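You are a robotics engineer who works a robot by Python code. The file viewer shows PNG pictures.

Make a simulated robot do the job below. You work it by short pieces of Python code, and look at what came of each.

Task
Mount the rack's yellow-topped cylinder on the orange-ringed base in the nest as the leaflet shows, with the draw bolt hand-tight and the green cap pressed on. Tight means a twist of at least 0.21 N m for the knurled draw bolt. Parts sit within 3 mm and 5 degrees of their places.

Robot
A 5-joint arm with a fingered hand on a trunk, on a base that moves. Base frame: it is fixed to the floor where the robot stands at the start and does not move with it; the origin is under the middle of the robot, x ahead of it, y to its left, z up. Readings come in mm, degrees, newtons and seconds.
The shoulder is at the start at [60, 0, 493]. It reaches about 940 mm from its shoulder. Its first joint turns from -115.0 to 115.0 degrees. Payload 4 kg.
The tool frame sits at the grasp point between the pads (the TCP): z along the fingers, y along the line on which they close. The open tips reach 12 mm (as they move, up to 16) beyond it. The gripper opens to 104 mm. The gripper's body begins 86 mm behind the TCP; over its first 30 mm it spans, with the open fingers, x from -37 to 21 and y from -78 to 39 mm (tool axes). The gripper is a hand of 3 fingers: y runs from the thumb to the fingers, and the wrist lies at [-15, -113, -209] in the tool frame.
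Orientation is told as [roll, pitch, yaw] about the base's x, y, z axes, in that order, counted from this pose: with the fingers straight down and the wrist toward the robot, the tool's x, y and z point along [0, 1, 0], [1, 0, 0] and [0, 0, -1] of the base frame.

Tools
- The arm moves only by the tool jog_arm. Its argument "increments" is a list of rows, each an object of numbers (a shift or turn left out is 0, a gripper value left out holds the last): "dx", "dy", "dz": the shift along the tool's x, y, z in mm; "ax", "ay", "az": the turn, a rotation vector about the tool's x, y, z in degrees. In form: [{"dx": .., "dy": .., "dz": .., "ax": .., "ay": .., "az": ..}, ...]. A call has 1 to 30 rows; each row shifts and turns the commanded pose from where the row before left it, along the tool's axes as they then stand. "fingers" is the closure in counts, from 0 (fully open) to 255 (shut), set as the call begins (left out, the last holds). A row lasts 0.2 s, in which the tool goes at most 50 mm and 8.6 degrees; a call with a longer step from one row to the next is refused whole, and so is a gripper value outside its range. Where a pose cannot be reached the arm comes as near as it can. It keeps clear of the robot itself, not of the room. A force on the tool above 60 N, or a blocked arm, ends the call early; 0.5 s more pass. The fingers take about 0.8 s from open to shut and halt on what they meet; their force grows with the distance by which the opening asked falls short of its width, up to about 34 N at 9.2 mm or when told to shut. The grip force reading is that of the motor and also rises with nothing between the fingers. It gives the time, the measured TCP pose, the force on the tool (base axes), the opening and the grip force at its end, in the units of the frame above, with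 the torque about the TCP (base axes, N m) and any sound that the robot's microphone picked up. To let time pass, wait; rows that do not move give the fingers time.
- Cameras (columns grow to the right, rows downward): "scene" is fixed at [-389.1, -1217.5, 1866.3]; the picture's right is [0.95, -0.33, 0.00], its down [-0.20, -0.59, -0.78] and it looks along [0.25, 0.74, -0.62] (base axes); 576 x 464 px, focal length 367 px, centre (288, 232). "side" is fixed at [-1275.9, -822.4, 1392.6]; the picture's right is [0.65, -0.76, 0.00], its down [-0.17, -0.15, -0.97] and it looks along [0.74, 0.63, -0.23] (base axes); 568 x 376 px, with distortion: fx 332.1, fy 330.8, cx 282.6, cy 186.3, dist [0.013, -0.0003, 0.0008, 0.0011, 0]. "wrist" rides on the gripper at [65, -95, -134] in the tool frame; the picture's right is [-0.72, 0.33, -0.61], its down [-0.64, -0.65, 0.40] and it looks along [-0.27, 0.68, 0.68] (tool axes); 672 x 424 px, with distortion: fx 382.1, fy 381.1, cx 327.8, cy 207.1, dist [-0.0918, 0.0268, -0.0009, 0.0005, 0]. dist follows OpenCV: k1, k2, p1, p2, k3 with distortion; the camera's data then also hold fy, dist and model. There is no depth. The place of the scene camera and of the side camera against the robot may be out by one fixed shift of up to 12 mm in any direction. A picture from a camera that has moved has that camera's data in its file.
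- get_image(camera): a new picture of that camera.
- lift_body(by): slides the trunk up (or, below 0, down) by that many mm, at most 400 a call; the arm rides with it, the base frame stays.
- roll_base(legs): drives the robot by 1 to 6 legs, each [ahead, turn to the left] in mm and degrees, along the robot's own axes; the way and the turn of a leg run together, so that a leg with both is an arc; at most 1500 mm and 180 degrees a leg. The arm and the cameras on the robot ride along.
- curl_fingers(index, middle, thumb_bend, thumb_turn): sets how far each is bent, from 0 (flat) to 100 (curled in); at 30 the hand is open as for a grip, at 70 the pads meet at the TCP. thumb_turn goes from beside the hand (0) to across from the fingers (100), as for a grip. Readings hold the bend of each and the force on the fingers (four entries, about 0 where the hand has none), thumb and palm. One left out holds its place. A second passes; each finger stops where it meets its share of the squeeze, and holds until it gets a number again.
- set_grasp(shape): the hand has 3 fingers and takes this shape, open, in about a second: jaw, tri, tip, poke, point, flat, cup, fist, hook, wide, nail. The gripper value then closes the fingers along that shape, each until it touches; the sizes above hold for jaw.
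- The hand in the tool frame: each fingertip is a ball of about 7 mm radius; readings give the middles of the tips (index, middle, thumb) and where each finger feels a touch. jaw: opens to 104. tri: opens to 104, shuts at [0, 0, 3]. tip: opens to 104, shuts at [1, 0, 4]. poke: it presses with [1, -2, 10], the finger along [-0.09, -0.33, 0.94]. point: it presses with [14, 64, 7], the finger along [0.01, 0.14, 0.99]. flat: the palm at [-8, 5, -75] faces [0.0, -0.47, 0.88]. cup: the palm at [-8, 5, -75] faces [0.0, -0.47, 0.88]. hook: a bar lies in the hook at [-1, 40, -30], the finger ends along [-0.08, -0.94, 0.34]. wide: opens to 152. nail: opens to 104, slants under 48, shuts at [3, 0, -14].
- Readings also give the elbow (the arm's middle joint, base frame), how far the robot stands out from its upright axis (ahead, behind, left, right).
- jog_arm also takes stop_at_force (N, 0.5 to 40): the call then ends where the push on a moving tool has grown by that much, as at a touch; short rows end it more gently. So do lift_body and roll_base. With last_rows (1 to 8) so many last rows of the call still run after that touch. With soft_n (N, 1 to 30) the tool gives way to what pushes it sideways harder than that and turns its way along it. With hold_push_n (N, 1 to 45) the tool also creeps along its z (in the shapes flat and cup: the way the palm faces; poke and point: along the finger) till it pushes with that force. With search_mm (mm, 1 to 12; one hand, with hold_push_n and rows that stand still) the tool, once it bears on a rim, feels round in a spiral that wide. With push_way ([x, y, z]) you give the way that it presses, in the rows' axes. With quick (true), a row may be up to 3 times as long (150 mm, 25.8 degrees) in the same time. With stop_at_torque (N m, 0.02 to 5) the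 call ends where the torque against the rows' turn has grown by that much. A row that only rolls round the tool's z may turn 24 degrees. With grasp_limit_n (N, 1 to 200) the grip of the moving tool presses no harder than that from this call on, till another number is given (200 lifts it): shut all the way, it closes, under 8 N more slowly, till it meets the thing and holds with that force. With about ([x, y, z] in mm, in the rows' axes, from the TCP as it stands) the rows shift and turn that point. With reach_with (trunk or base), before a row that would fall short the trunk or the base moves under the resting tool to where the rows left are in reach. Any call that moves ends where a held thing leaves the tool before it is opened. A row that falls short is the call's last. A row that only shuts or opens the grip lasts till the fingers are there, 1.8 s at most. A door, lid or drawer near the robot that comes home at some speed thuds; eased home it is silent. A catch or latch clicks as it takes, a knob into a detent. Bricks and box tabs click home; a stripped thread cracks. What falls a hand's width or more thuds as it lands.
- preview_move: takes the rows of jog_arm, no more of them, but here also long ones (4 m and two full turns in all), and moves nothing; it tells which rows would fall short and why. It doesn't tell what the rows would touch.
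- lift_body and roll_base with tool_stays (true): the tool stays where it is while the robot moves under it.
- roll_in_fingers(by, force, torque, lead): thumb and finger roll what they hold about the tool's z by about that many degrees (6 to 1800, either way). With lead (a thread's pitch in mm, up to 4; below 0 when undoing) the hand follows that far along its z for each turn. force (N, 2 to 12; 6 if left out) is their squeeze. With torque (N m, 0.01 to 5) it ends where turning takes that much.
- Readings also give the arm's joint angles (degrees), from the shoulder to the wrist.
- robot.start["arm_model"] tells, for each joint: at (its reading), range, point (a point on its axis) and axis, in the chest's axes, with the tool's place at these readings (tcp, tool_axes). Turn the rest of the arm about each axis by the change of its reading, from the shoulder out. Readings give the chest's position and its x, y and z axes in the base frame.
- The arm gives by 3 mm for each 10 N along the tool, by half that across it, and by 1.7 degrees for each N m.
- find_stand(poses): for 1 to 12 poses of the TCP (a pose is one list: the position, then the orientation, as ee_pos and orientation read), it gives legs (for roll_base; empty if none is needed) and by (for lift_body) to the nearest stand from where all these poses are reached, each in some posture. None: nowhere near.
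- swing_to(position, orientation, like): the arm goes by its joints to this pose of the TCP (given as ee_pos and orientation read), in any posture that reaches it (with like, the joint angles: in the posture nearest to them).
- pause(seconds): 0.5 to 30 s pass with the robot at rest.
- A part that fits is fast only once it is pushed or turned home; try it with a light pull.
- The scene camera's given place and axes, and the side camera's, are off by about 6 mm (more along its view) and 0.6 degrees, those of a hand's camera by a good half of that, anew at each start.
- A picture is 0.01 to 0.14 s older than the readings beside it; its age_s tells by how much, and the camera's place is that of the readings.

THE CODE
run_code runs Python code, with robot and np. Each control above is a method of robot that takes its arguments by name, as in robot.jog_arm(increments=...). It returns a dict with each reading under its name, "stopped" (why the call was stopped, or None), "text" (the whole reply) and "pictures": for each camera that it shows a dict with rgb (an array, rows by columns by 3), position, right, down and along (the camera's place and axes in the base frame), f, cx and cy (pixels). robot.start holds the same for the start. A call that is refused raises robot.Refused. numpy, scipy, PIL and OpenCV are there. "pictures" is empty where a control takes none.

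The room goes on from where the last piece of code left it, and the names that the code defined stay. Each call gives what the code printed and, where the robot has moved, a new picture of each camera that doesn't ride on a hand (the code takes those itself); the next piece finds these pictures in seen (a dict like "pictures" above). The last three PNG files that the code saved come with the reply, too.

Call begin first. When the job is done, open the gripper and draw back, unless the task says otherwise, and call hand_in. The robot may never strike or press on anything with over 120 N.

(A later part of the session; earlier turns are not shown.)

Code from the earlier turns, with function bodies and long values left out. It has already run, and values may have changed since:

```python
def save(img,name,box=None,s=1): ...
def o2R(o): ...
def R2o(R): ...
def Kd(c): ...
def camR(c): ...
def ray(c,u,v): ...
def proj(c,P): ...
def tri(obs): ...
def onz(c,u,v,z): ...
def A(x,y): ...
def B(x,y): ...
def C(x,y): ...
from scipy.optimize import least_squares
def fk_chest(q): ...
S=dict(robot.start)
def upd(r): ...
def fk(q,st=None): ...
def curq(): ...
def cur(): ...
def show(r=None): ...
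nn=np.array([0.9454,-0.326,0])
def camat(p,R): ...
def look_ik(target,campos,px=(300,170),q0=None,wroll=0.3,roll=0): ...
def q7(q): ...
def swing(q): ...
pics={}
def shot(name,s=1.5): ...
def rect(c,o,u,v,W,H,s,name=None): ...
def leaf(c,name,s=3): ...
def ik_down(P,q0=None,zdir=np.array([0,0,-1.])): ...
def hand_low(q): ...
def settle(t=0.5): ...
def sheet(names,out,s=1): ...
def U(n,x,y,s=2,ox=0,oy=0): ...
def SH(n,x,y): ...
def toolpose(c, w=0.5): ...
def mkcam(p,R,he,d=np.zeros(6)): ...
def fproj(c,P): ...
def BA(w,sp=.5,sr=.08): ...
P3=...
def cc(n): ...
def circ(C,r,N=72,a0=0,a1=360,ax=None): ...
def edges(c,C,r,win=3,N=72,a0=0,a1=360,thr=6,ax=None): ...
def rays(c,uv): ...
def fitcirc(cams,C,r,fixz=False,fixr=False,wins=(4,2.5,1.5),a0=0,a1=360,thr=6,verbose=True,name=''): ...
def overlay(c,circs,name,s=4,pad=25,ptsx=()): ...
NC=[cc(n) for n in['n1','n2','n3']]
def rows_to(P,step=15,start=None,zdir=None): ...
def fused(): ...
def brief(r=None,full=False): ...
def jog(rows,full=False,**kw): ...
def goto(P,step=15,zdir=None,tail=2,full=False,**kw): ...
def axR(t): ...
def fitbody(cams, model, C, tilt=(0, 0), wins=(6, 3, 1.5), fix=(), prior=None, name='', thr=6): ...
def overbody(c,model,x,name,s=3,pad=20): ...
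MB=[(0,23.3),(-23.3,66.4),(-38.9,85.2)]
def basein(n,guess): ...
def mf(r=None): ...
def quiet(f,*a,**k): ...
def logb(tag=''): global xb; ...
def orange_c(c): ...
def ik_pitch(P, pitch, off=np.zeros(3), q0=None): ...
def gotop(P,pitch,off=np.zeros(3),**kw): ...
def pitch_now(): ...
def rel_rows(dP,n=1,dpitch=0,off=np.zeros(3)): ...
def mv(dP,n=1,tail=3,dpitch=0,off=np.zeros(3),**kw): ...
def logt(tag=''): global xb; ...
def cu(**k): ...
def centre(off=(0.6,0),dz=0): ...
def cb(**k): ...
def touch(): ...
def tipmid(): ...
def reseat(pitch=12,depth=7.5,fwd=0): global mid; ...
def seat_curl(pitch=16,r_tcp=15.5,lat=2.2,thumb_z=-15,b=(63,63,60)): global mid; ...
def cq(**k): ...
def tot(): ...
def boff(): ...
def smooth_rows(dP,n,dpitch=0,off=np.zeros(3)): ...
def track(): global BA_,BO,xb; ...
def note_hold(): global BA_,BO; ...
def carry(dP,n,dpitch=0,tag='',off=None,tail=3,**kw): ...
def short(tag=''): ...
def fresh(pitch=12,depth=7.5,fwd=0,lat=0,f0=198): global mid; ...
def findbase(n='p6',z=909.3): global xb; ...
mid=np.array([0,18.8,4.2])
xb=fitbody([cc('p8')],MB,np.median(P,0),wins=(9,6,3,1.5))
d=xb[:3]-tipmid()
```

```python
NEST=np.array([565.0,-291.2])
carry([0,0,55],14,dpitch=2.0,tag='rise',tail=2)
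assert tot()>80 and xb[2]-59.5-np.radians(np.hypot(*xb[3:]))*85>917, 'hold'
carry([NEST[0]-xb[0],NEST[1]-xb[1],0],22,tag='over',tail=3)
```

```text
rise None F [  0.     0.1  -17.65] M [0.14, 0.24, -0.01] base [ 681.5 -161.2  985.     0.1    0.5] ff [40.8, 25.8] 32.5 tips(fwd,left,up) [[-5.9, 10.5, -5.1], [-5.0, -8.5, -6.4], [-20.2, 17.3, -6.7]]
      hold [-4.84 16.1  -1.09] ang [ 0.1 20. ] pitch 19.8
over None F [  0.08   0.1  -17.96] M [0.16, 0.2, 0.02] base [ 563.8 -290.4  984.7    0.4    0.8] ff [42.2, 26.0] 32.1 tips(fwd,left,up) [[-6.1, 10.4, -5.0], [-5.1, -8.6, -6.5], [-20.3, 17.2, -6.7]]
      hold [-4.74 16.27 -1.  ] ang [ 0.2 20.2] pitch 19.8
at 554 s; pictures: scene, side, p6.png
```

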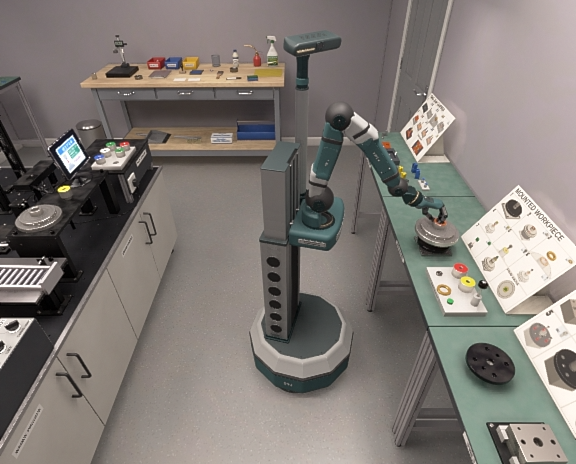

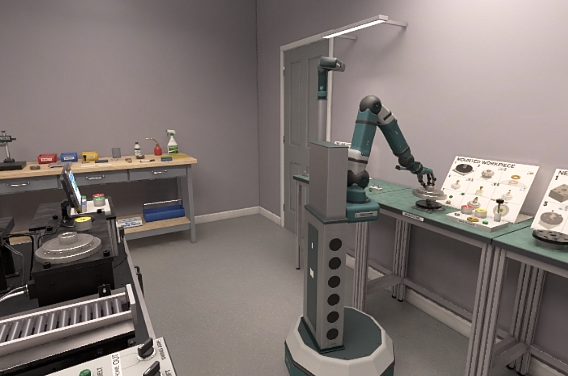

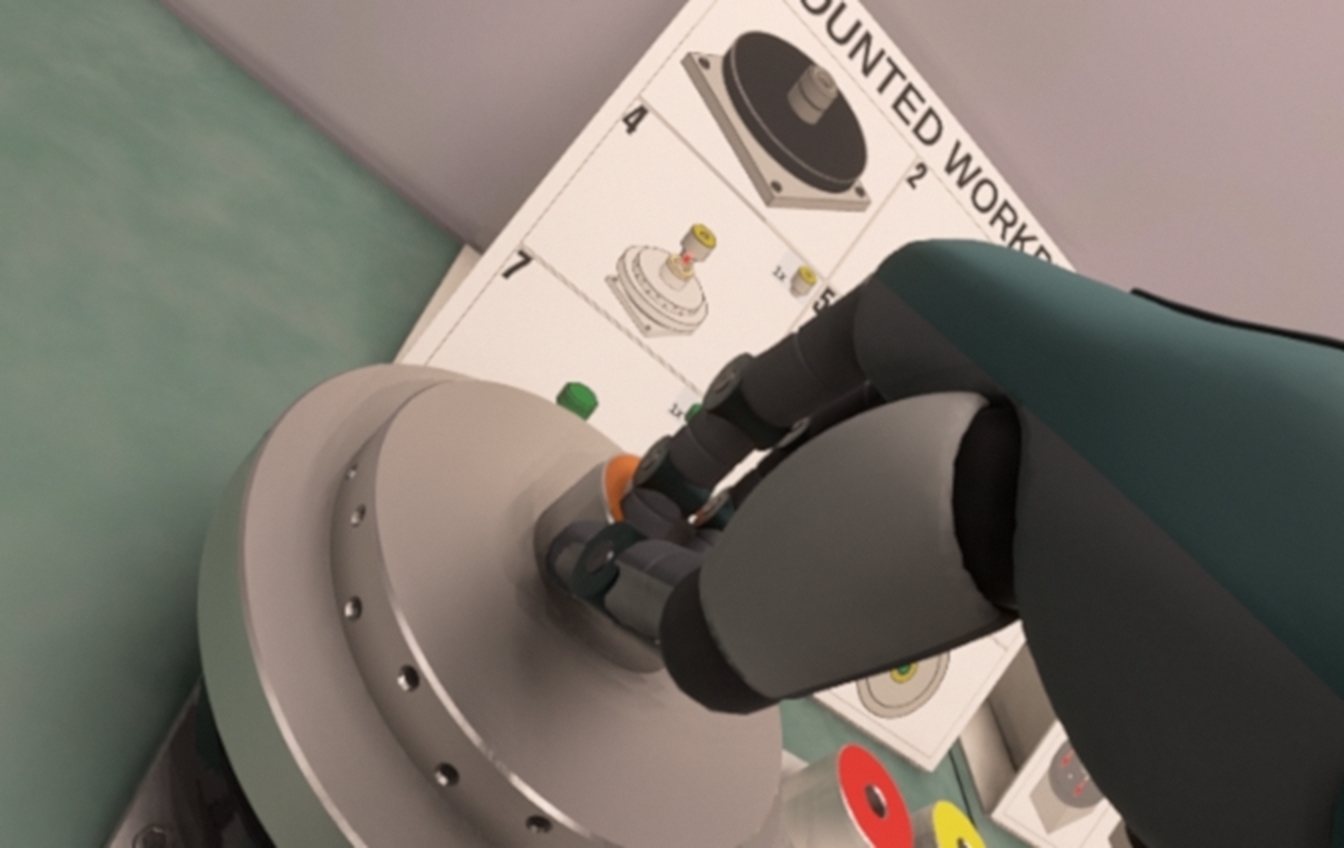

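```python
def bottom(): return xb[:3]-59*axR(xb[3:])[:,2]
b=bottom();carry([NEST[0]-b[0],NEST[1]-b[1],917-b[2]],6,tag='near',tail=2);print(bottom())
for i in range(5):
    b=bottom();f=mf()
    if f[2]>-13: break
    carry([.6*(NEST[0]-b[0]),.6*(NEST[1]-b[1]),-2.2],2,tag=str(i),tail=2);print(bottom())
```

```text
near None F [  0.34   0.09 -18.11] M [0.18, 0.18, 0.0] base [ 566.6 -291.7  975.2    0.4    0.7] ff [42.3, 25.8] 32.1 tips(fwd,left,up) [[-6.1, 10.5, -4.9], [-5.2, -8.5, -6.3], [-20.3, 17.3, -6.6]]
      hold [-4.8  16.27 -0.84] ang [ 0.1 20.3] pitch 19.8
[ 565.842 -291.222  916.231]
0 None F [  0.08   0.13 -18.  ] M [0.2, 0.19, 0.01] base [ 566.4 -291.6  974.     0.3    1. ] ff [42.3, 26.0] 32.1 tips(fwd,left,up) [[-5.9, 10.4, -5.2], [-4.9, -8.6, -6.6], [-20.1, 17.2, -6.9]]
      hold [-4.64 16.15 -1.21] ang [ 0.3 20.4] pitch 19.8
[ 565.443 -291.232  914.965]
1 None F [  0.51   0.32 -17.96] M [0.18, 0.2, 0.0] base [ 566.1 -290.5  971.5    0.4    0.8] ff [42.7, 26.1] 32.1 tips(fwd,left,up) [[-5.9, 10.4, -5.1], [-4.9, -8.6, -6.6], [-20.1, 17.2, -6.9]]
      hold [-4.71 16.16 -1.14] ang [ 0.2 20.3] pitch 19.8
[ 565.236 -290.078  912.487]
2 None F [ -0.67   0.15 -17.91] M [0.22, 0.18, -0.02] base [ 566.6 -292.4  968.5    0.3    0.9] ff [42.5, 25.9] 32.7 tips(fwd,left,up) [[-6.1, 10.4, -5.0], [-5.1, -8.6, -6.4], [-20.3, 17.2, -6.7]]
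      hold [-4.71 16.25 -0.94] ang [ 0.3 20.3] pitch 19.8
[ 565.619 -292.127  909.47 ]
3 None F [  0.57  -0.06 -18.15] M [0.2, 0.2, -0.03] base [ 564.6 -291.   967.8    0.3    0.9] ff [42.7, 26.0] 32.2 tips(fwd,left,up) [[-6.0, 10.3, -5.1], [-5.0, -8.6, -6.6], [-20.2, 17.1, -6.9]]
      hold [-4.63 16.23 -1.13] ang [ 0.3 20.3] pitch 19.8
[ 563.626 -290.729  908.771]
4 None F [ -0.52  -0.56 -17.48] M [0.15, 0.24, 0.02] base [ 565.8 -291.5  964.5    0.2    0.9] ff [42.8, 25.5] 32.2 tips(fwd,left,up) [[-6.2, 10.5, -4.8], [-5.2, -8.5, -6.3], [-20.4, 17.3, -6.5]]
      hold [-4.76 16.31 -0.74] ang [ 0.3 20.2] pitch 19.8
[ 564.898 -291.252  905.491]
at 560 s; pictures: scene, side, p6.png
```

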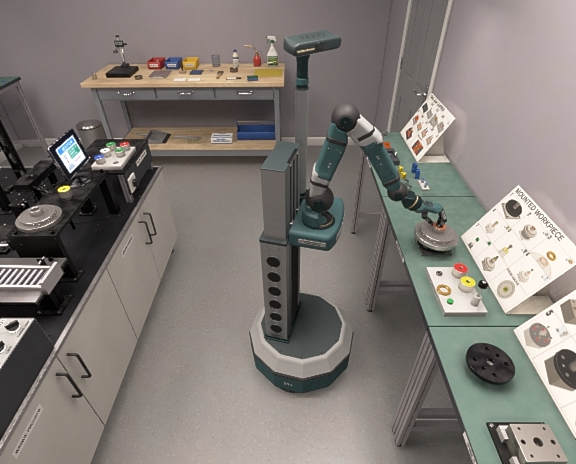

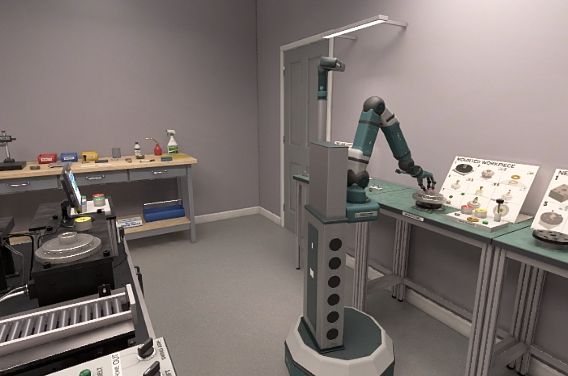

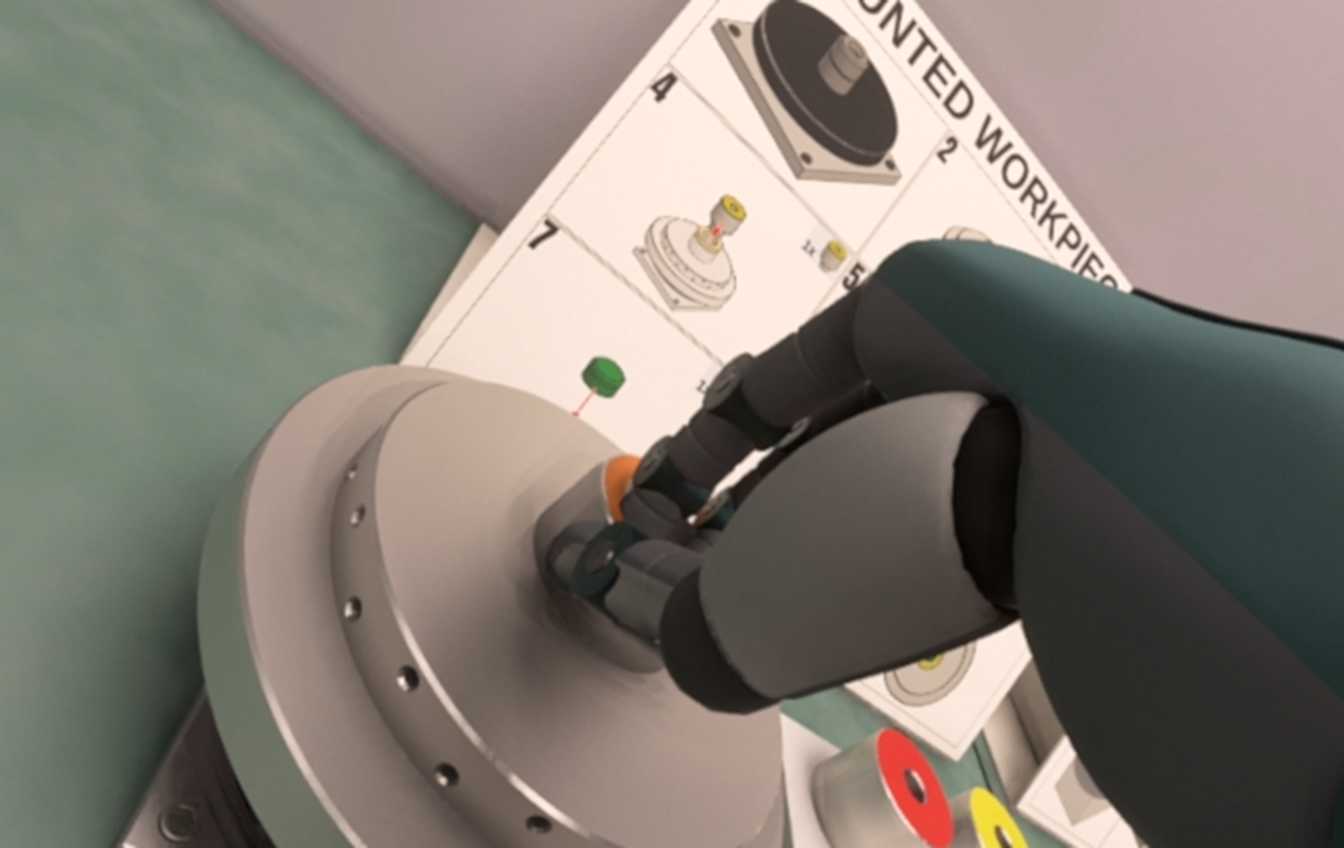

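```python
for i in range(12):
    f=mf()
    if f[2]>-3: break
    carry([np.clip(f[0]*.2,-1,1),np.clip(f[1]*.2,-1,1),-4 if xb[2]>946 else -2.5],2,tag=str(i),tail=2)
print(bottom())
```

```text
0 None F [ -1.32   0.12 -17.14] M [0.19, 0.22, 0.01] base [ 565.8 -291.6  961.5    0.4    1. ] ff [42.8, 25.4] 32.7 tips(fwd,left,up) [[-6.0, 10.4, -5.0], [-5.0, -8.6, -6.5], [-20.2, 17.2, -6.8]]
      hold [-4.65 16.18 -1.04] ang [ 0.3 20.5] pitch 19.8
1 None F [ -2.7    0.67 -16.62] M [0.23, 0.27, -0.01] base [ 566.  -292.   955.6    1.1    1.6] ff [42.6, 24.8] 34.7 tips(fwd,left,up) [[-5.7, 10.5, -4.7], [-4.7, -8.5, -6.0], [-19.9, 17.3, -6.7]]
      hold [-4.84 15.8  -0.63] ang [ 0.1 21.4] pitch 19.9
2 None F [ -0.28  -0.39 -17.59] M [0.22, 0.17, 0.02] base [ 564.8 -291.5  952.9    1.4    1.1] ff [42.9, 25.0] 33.1 tips(fwd,left,up) [[-6.0, 10.7, -4.2], [-5.0, -8.3, -5.4], [-20.1, 17.4, -6.3]]
      hold [-5.02 15.86 -0.04] ang [-0.5 21.3] pitch 20.1
3 None F [ -2.86   1.11 -15.78] M [0.14, 0.16, -0.02] base [ 564.9 -292.4  947.4    1.7    0.9] ff [43.7, 23.7] 33.8 tips(fwd,left,up) [[-6.4, 10.9, -3.2], [-5.4, -8.1, -4.3], [-20.5, 17.7, -5.3]]
      hold [-5.27 15.83  1.09] ang [-0.8 21.2] pitch 20.2
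4 None F [ -1.17   0.87 -14.36] M [0.01, 0.04, 0.02] base [ 563.7 -291.1  945.     1.7    0.7] ff [44.9, 23.7] 32.7 tips(fwd,left,up) [[-5.3, 10.7, -3.7], [-4.3, -8.3, -4.7], [-19.5, 17.5, -5.9]]
      hold [-5.11 15.03  0.33] ang [-1.  21.5] pitch 20.6
5 None F [ -0.61   2.45 -11.41] M [-0.09, 0.0, 0.11] base [ 562.9 -291.   942.5    0.5    0.1] ff [42.9, 23.5] 32.6 tips(fwd,left,up) [[-5.4, 10.7, -3.8], [-4.4, -8.3, -5.0], [-18.7, 18.4, -6.8]]
      hold [-5.01 15.16  0.07] ang [-0.3 20.6] pitch 20.7
6 None F [-0.08  1.18 -4.86] M [-0.13, -0.08, 0.04] base [ 563.3 -290.8  943.1    0.2   -0.1] ff [44.1, 24.1] 32.0 tips(fwd,left,up) [[-5.4, 10.7, -3.8], [-4.4, -8.3, -5.1], [-19.8, 18.0, -6.2]]
      hold [-5.04 15.14  0.01] ang [-0.1 20.4] pitch 20.9
7 None F [ 1.02 -1.12  2.11] M [-0.15, -0.11, 0.06] base [ 562.9 -290.   942.7    0.2   -0.2] ff [45.7, 26.4] 30.8 tips(fwd,left,up) [[-5.7, 10.8, -4.0], [-4.7, -8.2, -5.3], [-20.1, 18.0, -6.5]]
      hold [-5.07 15.53 -0.11] ang [-0.1 20.6] pitch 21.1
[ 563.042 -289.793  883.704]
at 567 s; pictures: scene, side, p6.png
```

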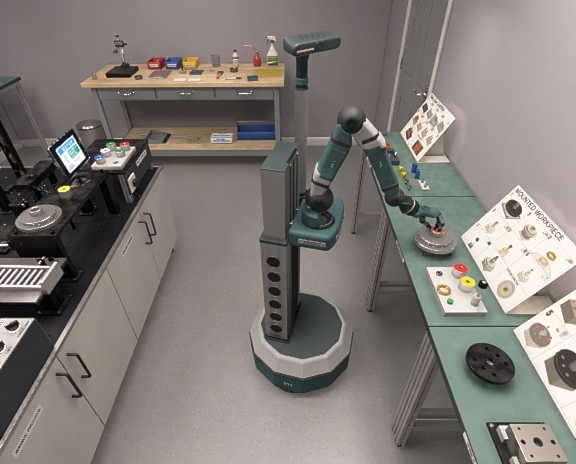

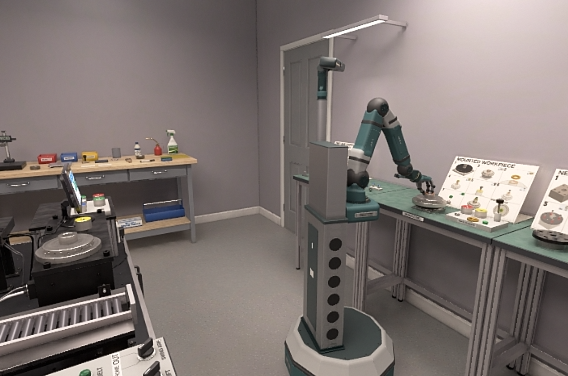

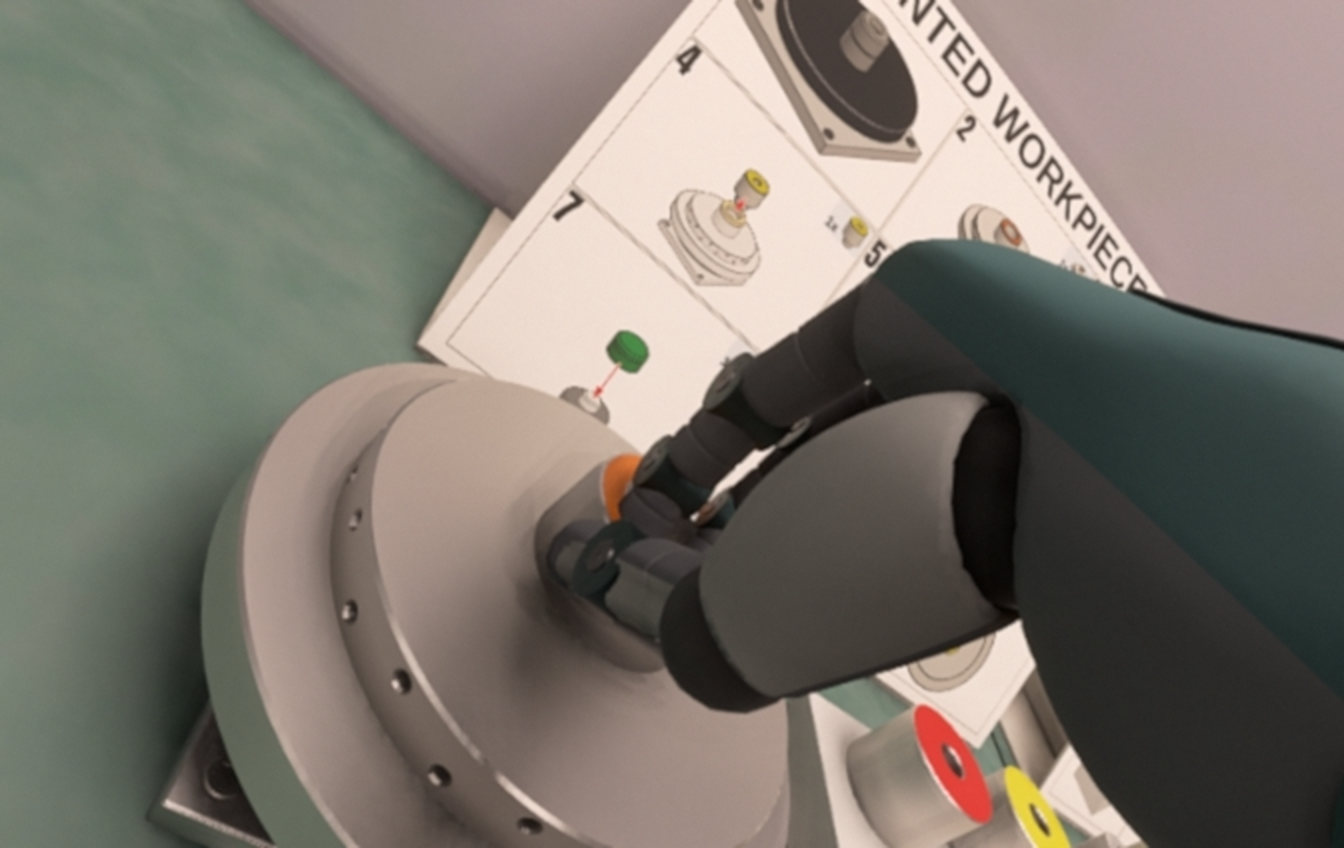

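```python
mv([0,0,0],1,tail=5,fingers=200);short('open')
mv([0,0,25],6);short('out');print(S['contact_force'])
mv([0,0,0],1,tail=3,fingers=100)
quiet(gotop,[530,-275,1030],0,step=15)
shot('s1',2);xb=fitbody([cc('s1')],MB,[565,-291,941.5],wins=(9,6,3,1.5))
q=look_ik(np.array([565,-291,930]),np.array([545,-255,1200]),px=(200,200),wroll=3,roll=-65,q0=[-10,20,80,50,-65]);print(hand_low(q));assert hand_low(q)[0]>985
swing(q);settle();shot('s2',2);fitbody([cc('s2')],MB,[565,-291,941.5],wins=(9,6,3,1.5))
xb=fitbody([cc('s1'),cc('s2')],MB,[565,-291,941.5],wins=(6,3,1.5))
```

```text
open F [-2.1  3.7  4.5] ff [13.6, 11.1] 0.1 gf 0.0 tips [[-5.3, 10.5, -7.2], [-3.1, -8.6, -6.7], [-28.7, 17.6, -15.3]] xy [ 562.6 -290.7]
out F [-0.  -0.1  0.1] ff [0.1, 0.0] 0.0 gf 0.1 tips [[2.9, 12.0, 14.6], [3.0, -5.8, 14.7], [-32.8, 4.8, 1.6]] xy [ 563.4 -291.1]
[0.2, 0.9, -0.4]
 [ 563.63 -290.47  943.37   -0.16   -0.26] n 193 mad 0.15
(np.float64(991.0907627746699), np.float64(109.25476754204425))
{'stopped': None, 'time_s': 577.6, 'ee_pos': [601.0, -323.4, 1042.9], 'orientation': [-8.5, 33.4, 36.1], 'contact_force': [0.0, -0.7, 0.8], 'moment': [0.0, -0.03, 0.01], 'finger_gap': 61.7, 'grasp_force': 0.1, 'joint angles': [-10.5, 25.7, 0.0, 82.0, 0.0, 64.5, -65.0], 'robot x, y, heading': [77.6, -51.8, -34.5], 'chest position': [74.1, -50.6, 1063.1]}
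 [ 564.24 -291.43  943.83   -0.26   -0.16] n 203 mad 0.13
 [ 563.3  -289.93  943.68   -1.64   -1.03] n 363 mad 0.20
at 578 s; pictures: scene, side, p6.png, s1.png, s2.png
```

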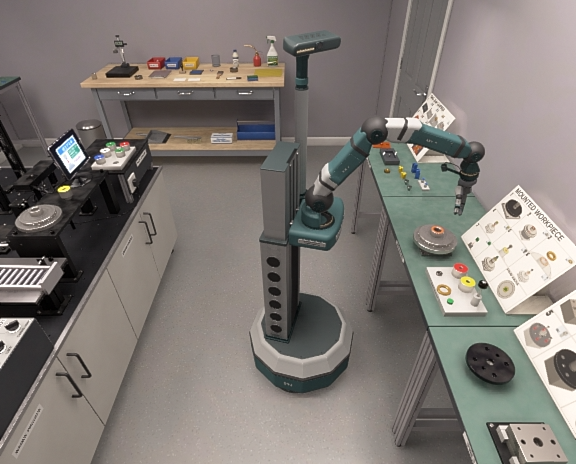

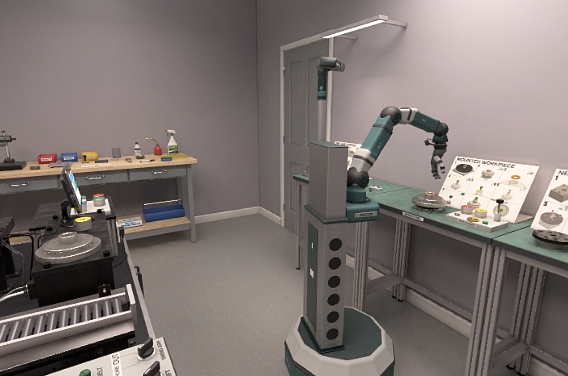

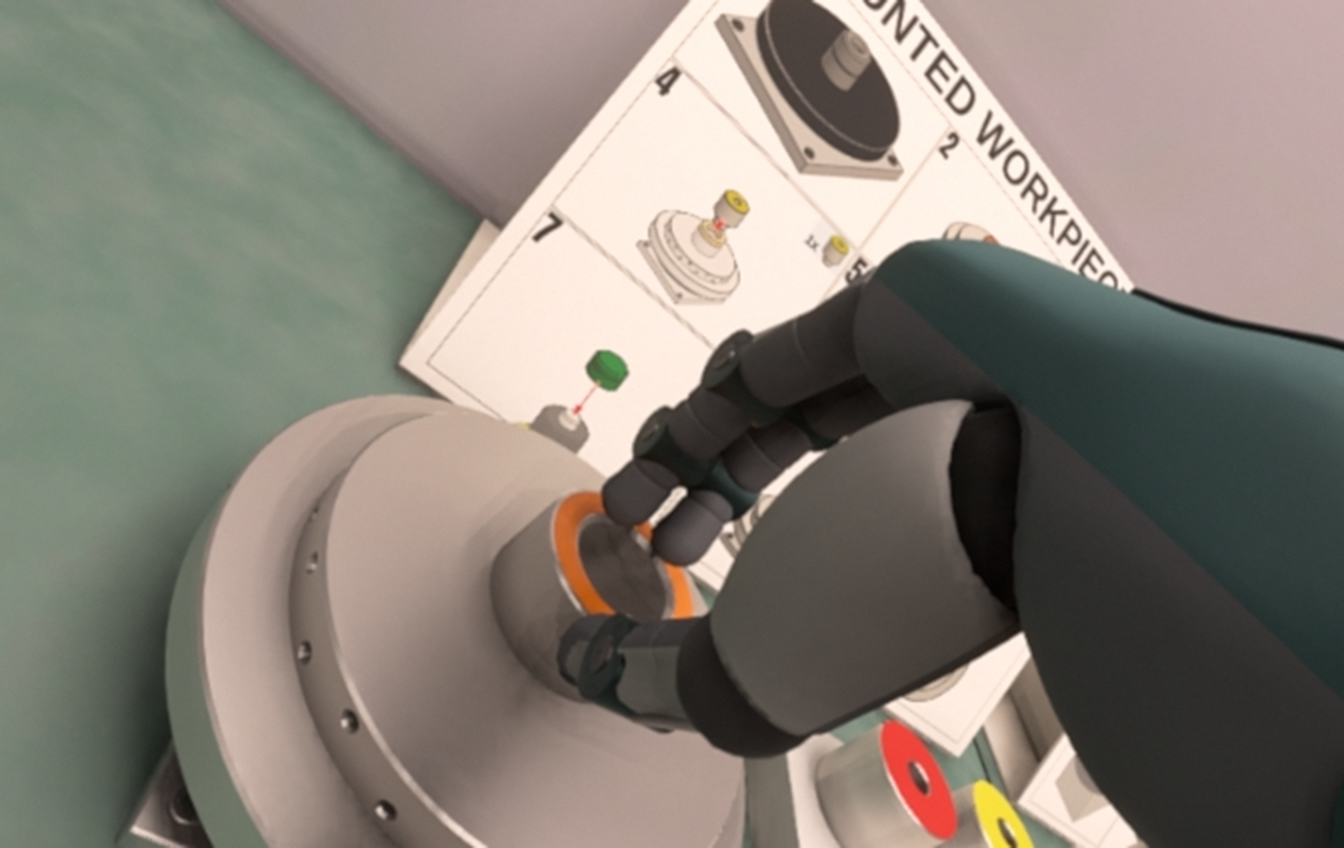

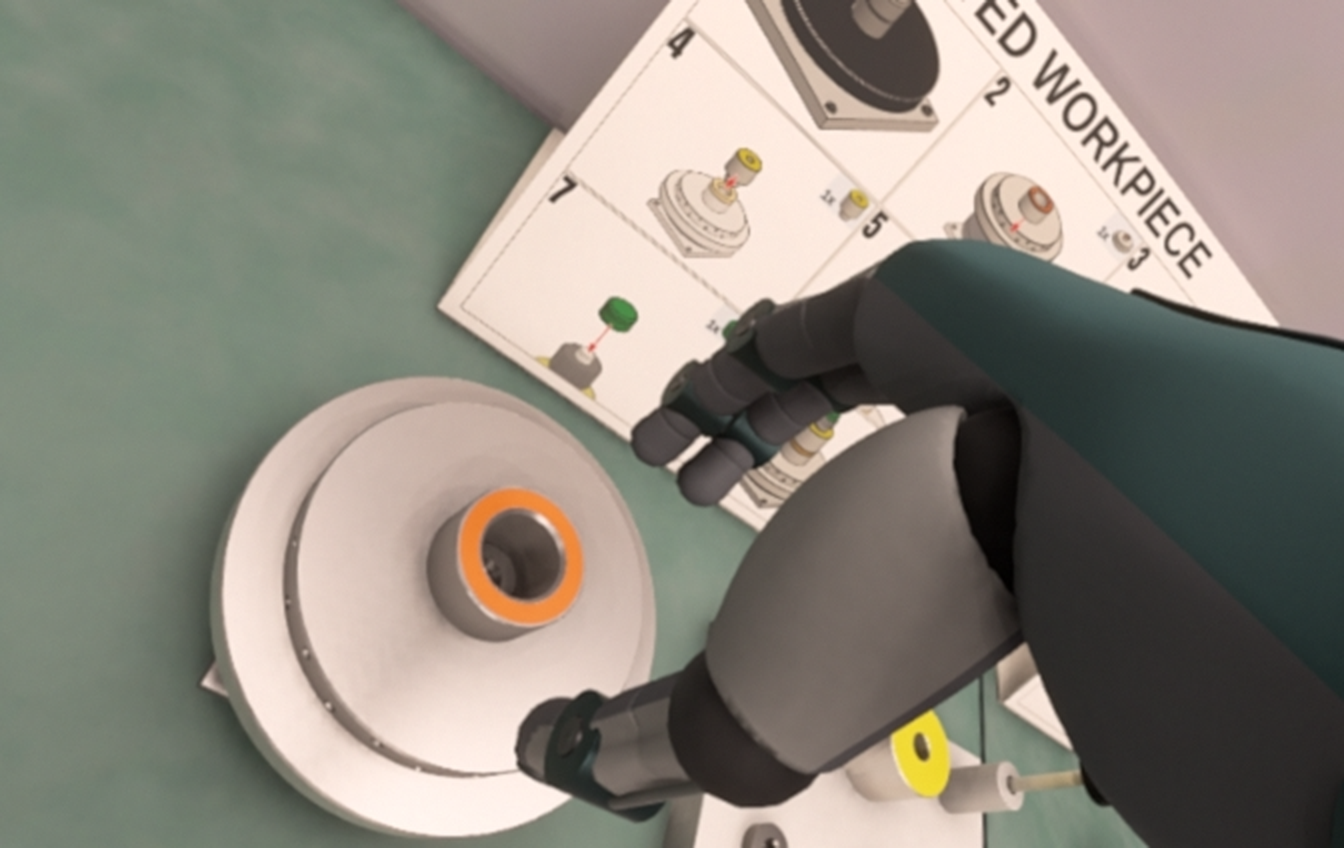

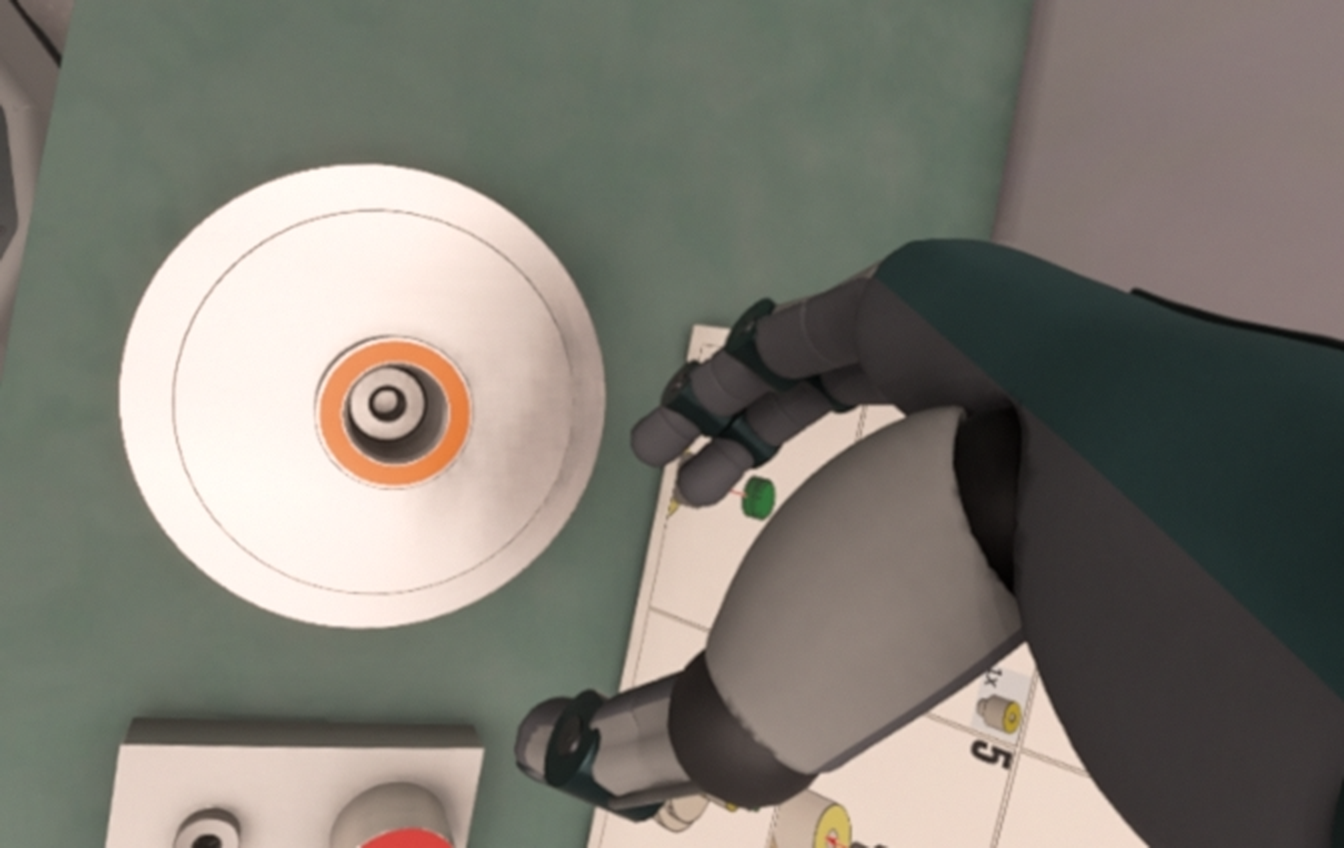

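```python
c=cc('s2');print('pin',fitcirc([c],[564.5,-291.3,913.5],12.8,fixz=True,verbose=False),'bore',fitcirc([c],[564.2,-291.4,943.6],16.2,fixz=True,verbose=False))
print('bench',tri([(cc('r1'),*U('r1',140,607)[1:]),(cc('r3'),*U('r3',33,304)[1:])]), tri([(cc('r5'),*U('r5',54,743)[1:]),(cc('r4'),*U('r4',54,743)[1:])])[1])
for n,u,v in [U('r1',140,607),U('r3',33,304)]:
    o,w=ray(cc(n),u,v);k=P3['kFL'];t=((k[:2]-o[:2])@w[:2])/(w[:2]@w[:2]);print(n,(o+w*t))
swing(ik_down(np.array([500,-380,1060.])))
RING=np.array([430.5,-532.8,880.3])
quiet(gotop,[430,-500,1030],0,step=20)
mv([0,0,0],1,tail=3,fingers=90)
quiet(gotop,[*RING[:2],925],0,step=15)
MR=[(0,24.5),(0,15.8)]
c=shot('k1',2);xo=fitcirc([cc('k1')],RING,24.6,fixz=True,name='outer');xi=fitcirc([cc('k1')],RING,15.7,fixz=True,name='inner');print(toolpose(c)[0],S['finger_gap'])
overlay(cc('k1'),[xo,xi],'o1.png',s=6);
```

```text
pin [ 564.429 -291.302  913.5     12.493] bore [ 564.66  -291.831  943.6     15.859]
bench (array([ 445.806, -409.661,  851.585]), [0.1, 0.1]) [47.8, 47.8]
r1 [ 445.987 -409.659  851.312]
r3 [ 445.978 -409.913  849.399]
{'stopped': None, 'time_s': 579.9, 'ee_pos': [500.3, -380.5, 1059.7], 'orientation': [0.1, -0.1, -40.0], 'contact_force': [0.4, 0.6, 0.4], 'moment': [-0.01, -0.01, -0.01], 'finger_gap': 61.7, 'grasp_force': 0.1, 'joint angles': [5.5, -0.6, 0.0, 118.6, 0.0, 24.9, 0.2], 'robot x, y, heading': [77.7, -51.8, -34.5], 'chest position': [74.2, -50.7, 1063.1]}
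outer [ 430.38 -532.18  880.3    24.81] n 71 mad 0.08
inner [ 430.36 -532.1   880.3    15.49] n 59 mad 0.06
[ 428.811 -530.448  924.478] 65.4
at 585 s; pictures: scene, side, k1.png, o1.png
```

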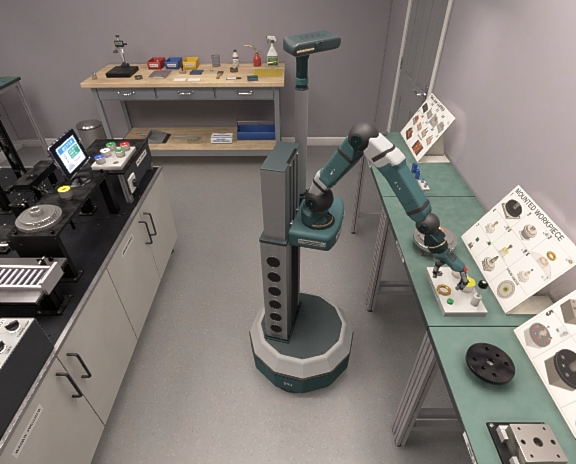

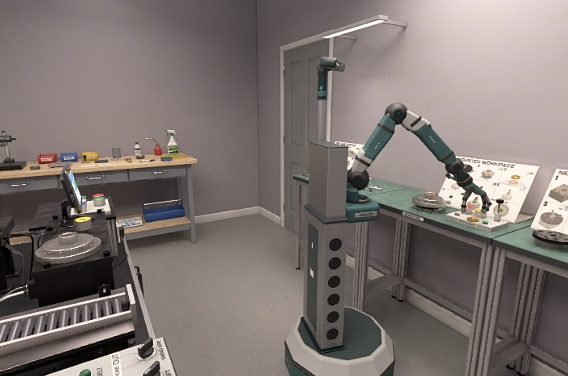

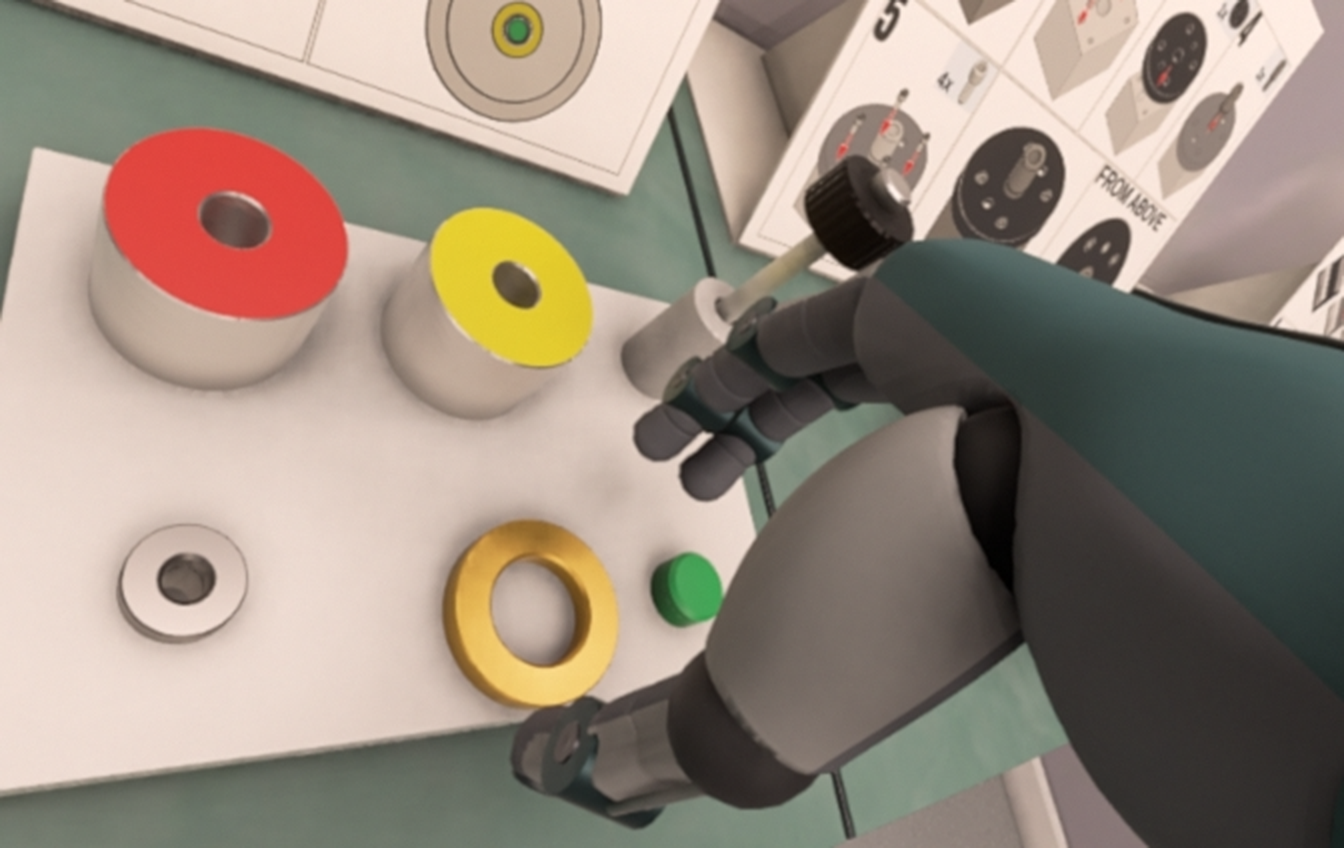

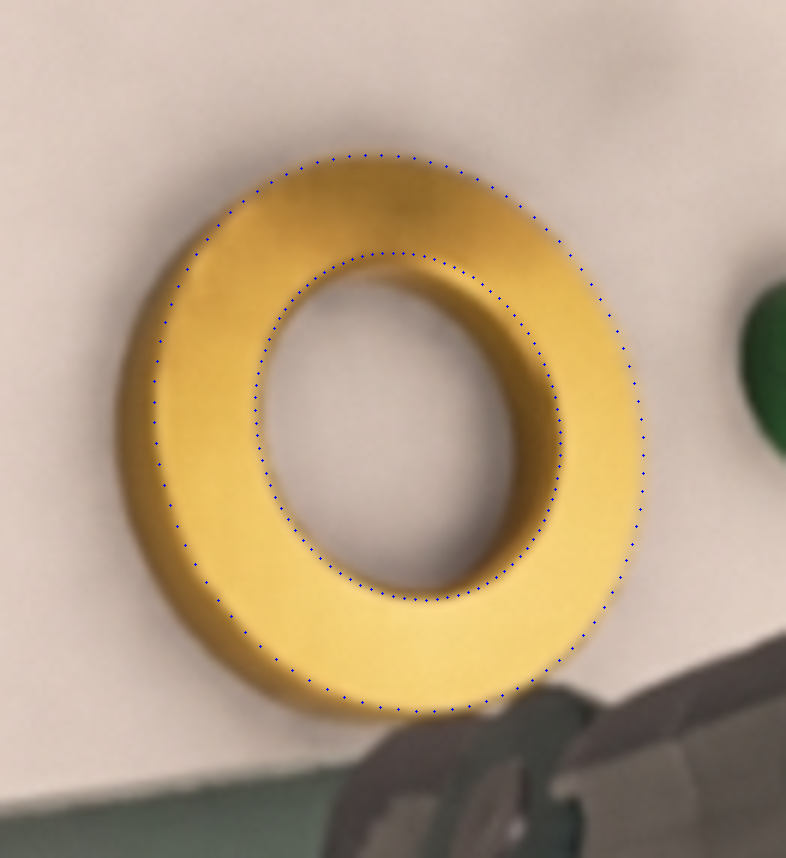

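```python
def fit_far(cams,C,r,half=80,wins=(4,2,1.5)):
    x=np.r_[C,r].astype(float)
    for win in wins:
        E=[]
        for c in cams:
            a=np.degrees(np.arctan2(x[1]-c['position'][1],x[0]-c['position'][0]))
            e=edges(c,x[:3],x[3],win,a0=a-half,a1=a+half);E.append((c,rays(c,e)))
        def f(y):
            o=[]
            for c,W in E:
                Q=c['position']+W*((y[0]-c['position'][2])/W[:,2])[:,None];o.append(np.linalg.norm(Q[:,:2]-x[:2],axis=1)-y[1])
            return np.concatenate(o)
        s=least_squares(f,x[2:],loss='cauchy',f_scale=.3);x[2:]=s.x
    print(x,np.median(np.abs(s.fun)));return x
xn=fit_far(NC,[565.0,-291.2,882],66,half=95)
ims=[overlay(c,[xn],None,s=4,pad=8) for c in NC[1:]]
h=max(i.shape[0] for i in ims);save(np.hstack([np.pad(i,((0,h-i.shape[0]),(0,0),(0,0))) for i in ims]),'o1.png')
c=cc('p9');overlay(c,[[735.9,-178,870.0,85.3],[735.9,-178,849,85.3],[735.9,-178,851,85.3]],'o2.png',s=5,pad=8);
```

```text
[ 565.    -291.2    880.98    66.303] 0.09459127125919764
at 585 s; pictures: o1.png, o2.png
```

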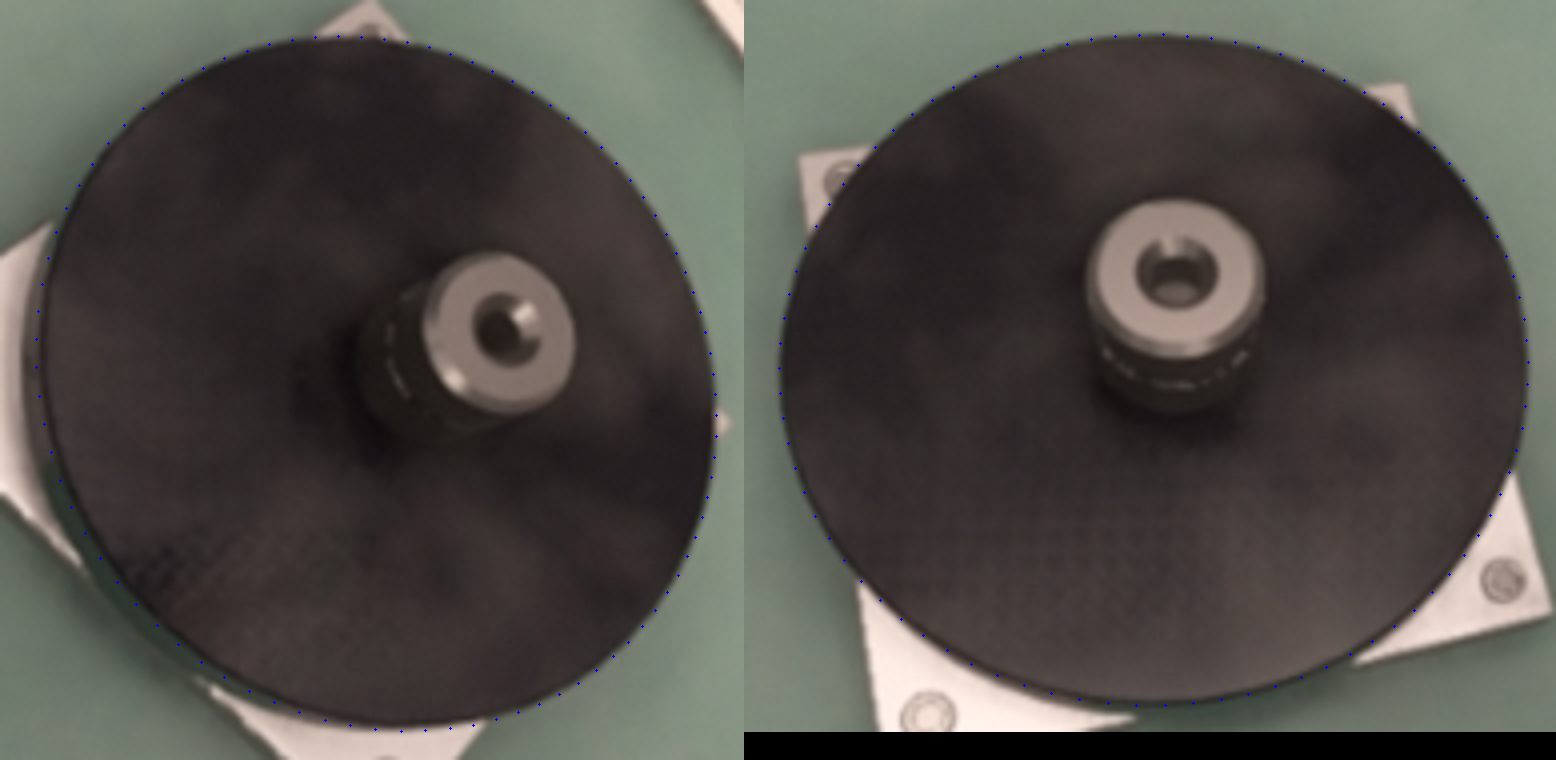

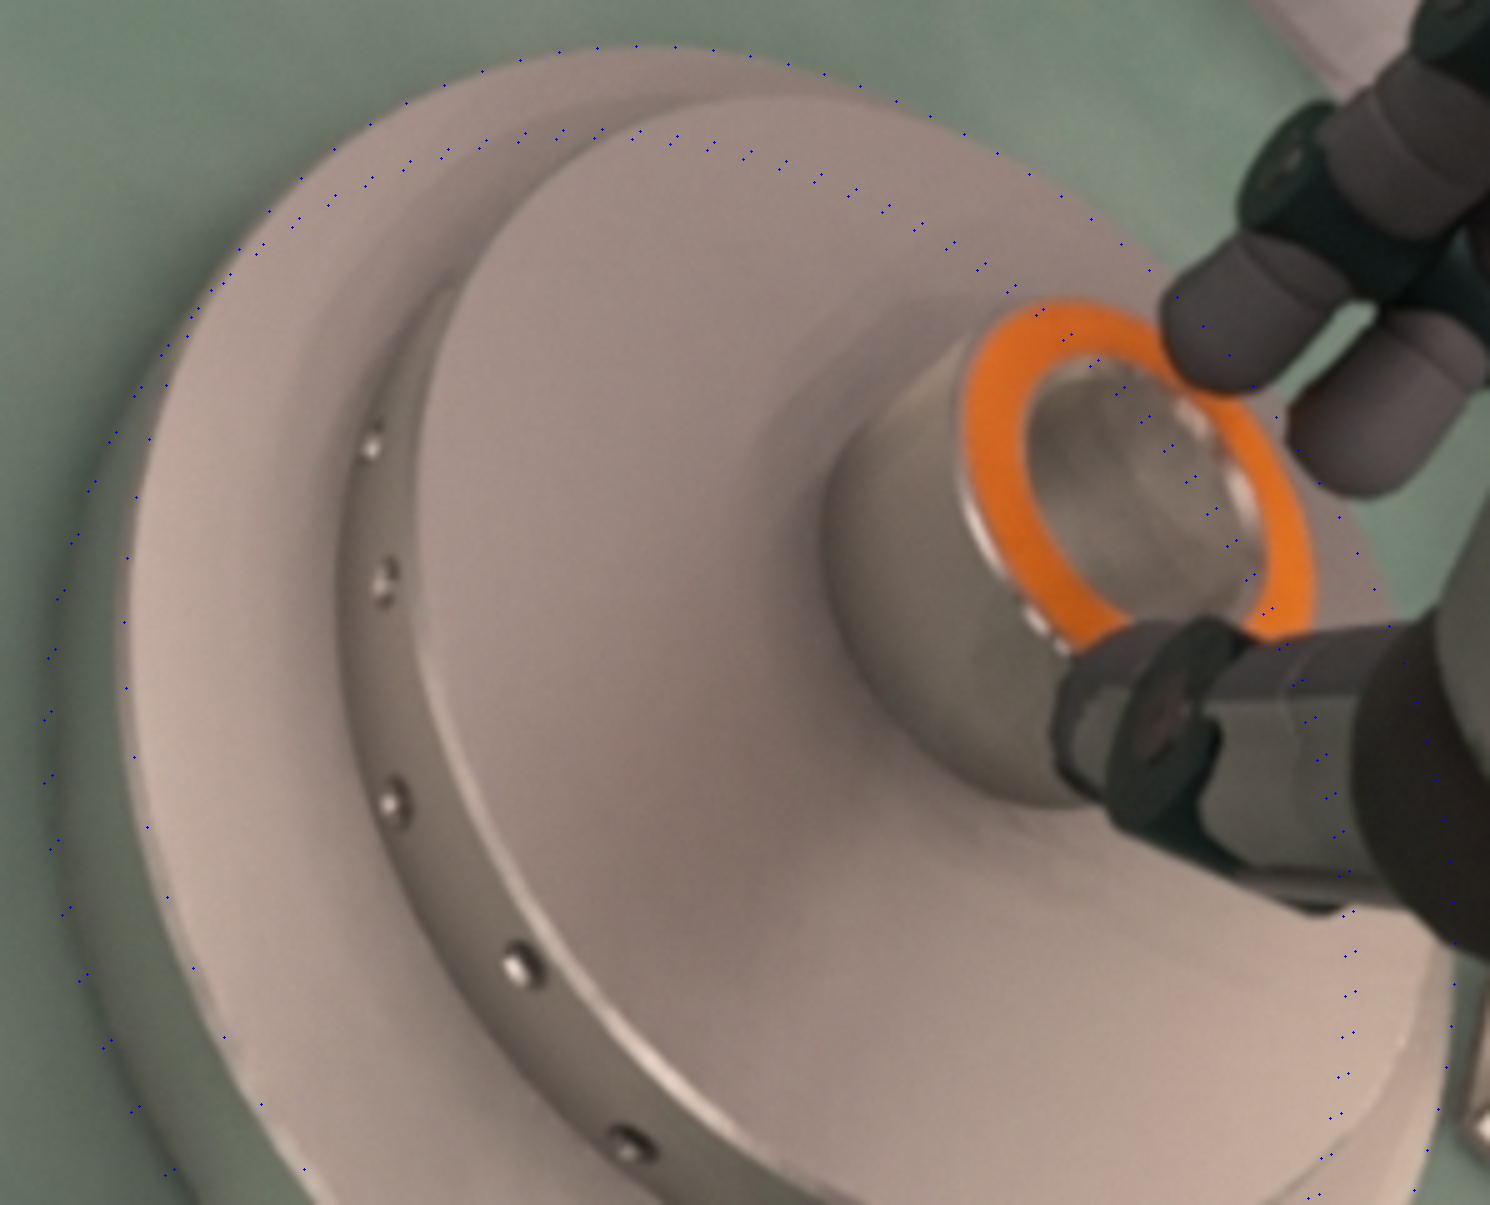

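```python
def look(n='k1',s=2):
    c=shot(n,s);return cc(n),toolpose(c)
def aim(P,p,dz,gain=1):
    d=np.array([gain*(P[0]-p[0]),gain*(P[1]-p[1]),dz]);return d
p=toolpose(pics['k1'])[0]
mv(aim(xo,p,895-p[2]),5,fingers=100)
c,(p,R)=look();xo=fitcirc([c],xo[:3],24.8,fixz=True,name='outer');print(p,R.T@(xo[:3]-p))
mv(aim(xo,p,886-p[2]),4)
c,(p,R)=look();xo=fitcirc([c],xo[:3],24.8,fixz=True,name='outer');print(p,R.T@(xo[:3]-p),mf())
for i in range(6):
    mv(aim(xo,p,-1.5,.5),1);c,(p,R)=look();xo=fitcirc([c],xo[:3],24.8,fixz=True,verbose=False);print(p,R.T@(xo[:3]-p),mf(),S['finger forces'])
    if mf()[2]>2.5: break
print(S['fingertips'],touch())
```

```text
outer [ 430.75 -533.45  880.3    25.09] n 60 mad 0.12
[ 432.117 -532.695  894.623] [-1.604 -0.084 14.318]
outer [ 429.95 -533.57  880.3    25.03] n 63 mad 0.08
[ 429.717 -535.796  885.667] [ 1.382 -1.745  5.371] [0.12 0.09 0.28]
[ 430.306 -534.7    885.973] [ 0.781 -0.551  5.672] [0.33 0.16 3.07] [0.1, 3.6, 0.0, 0.0, 0.0, 0.0]
[[8.8, 39.3, 3.5], [-8.9, 39.1, 3.5], [-0.4, -39.9, 3.7]] ['touch: [-, [-12.4, 38.8, 12.4], -]']
at 589 s; pictures: scene, side, k1.png
```

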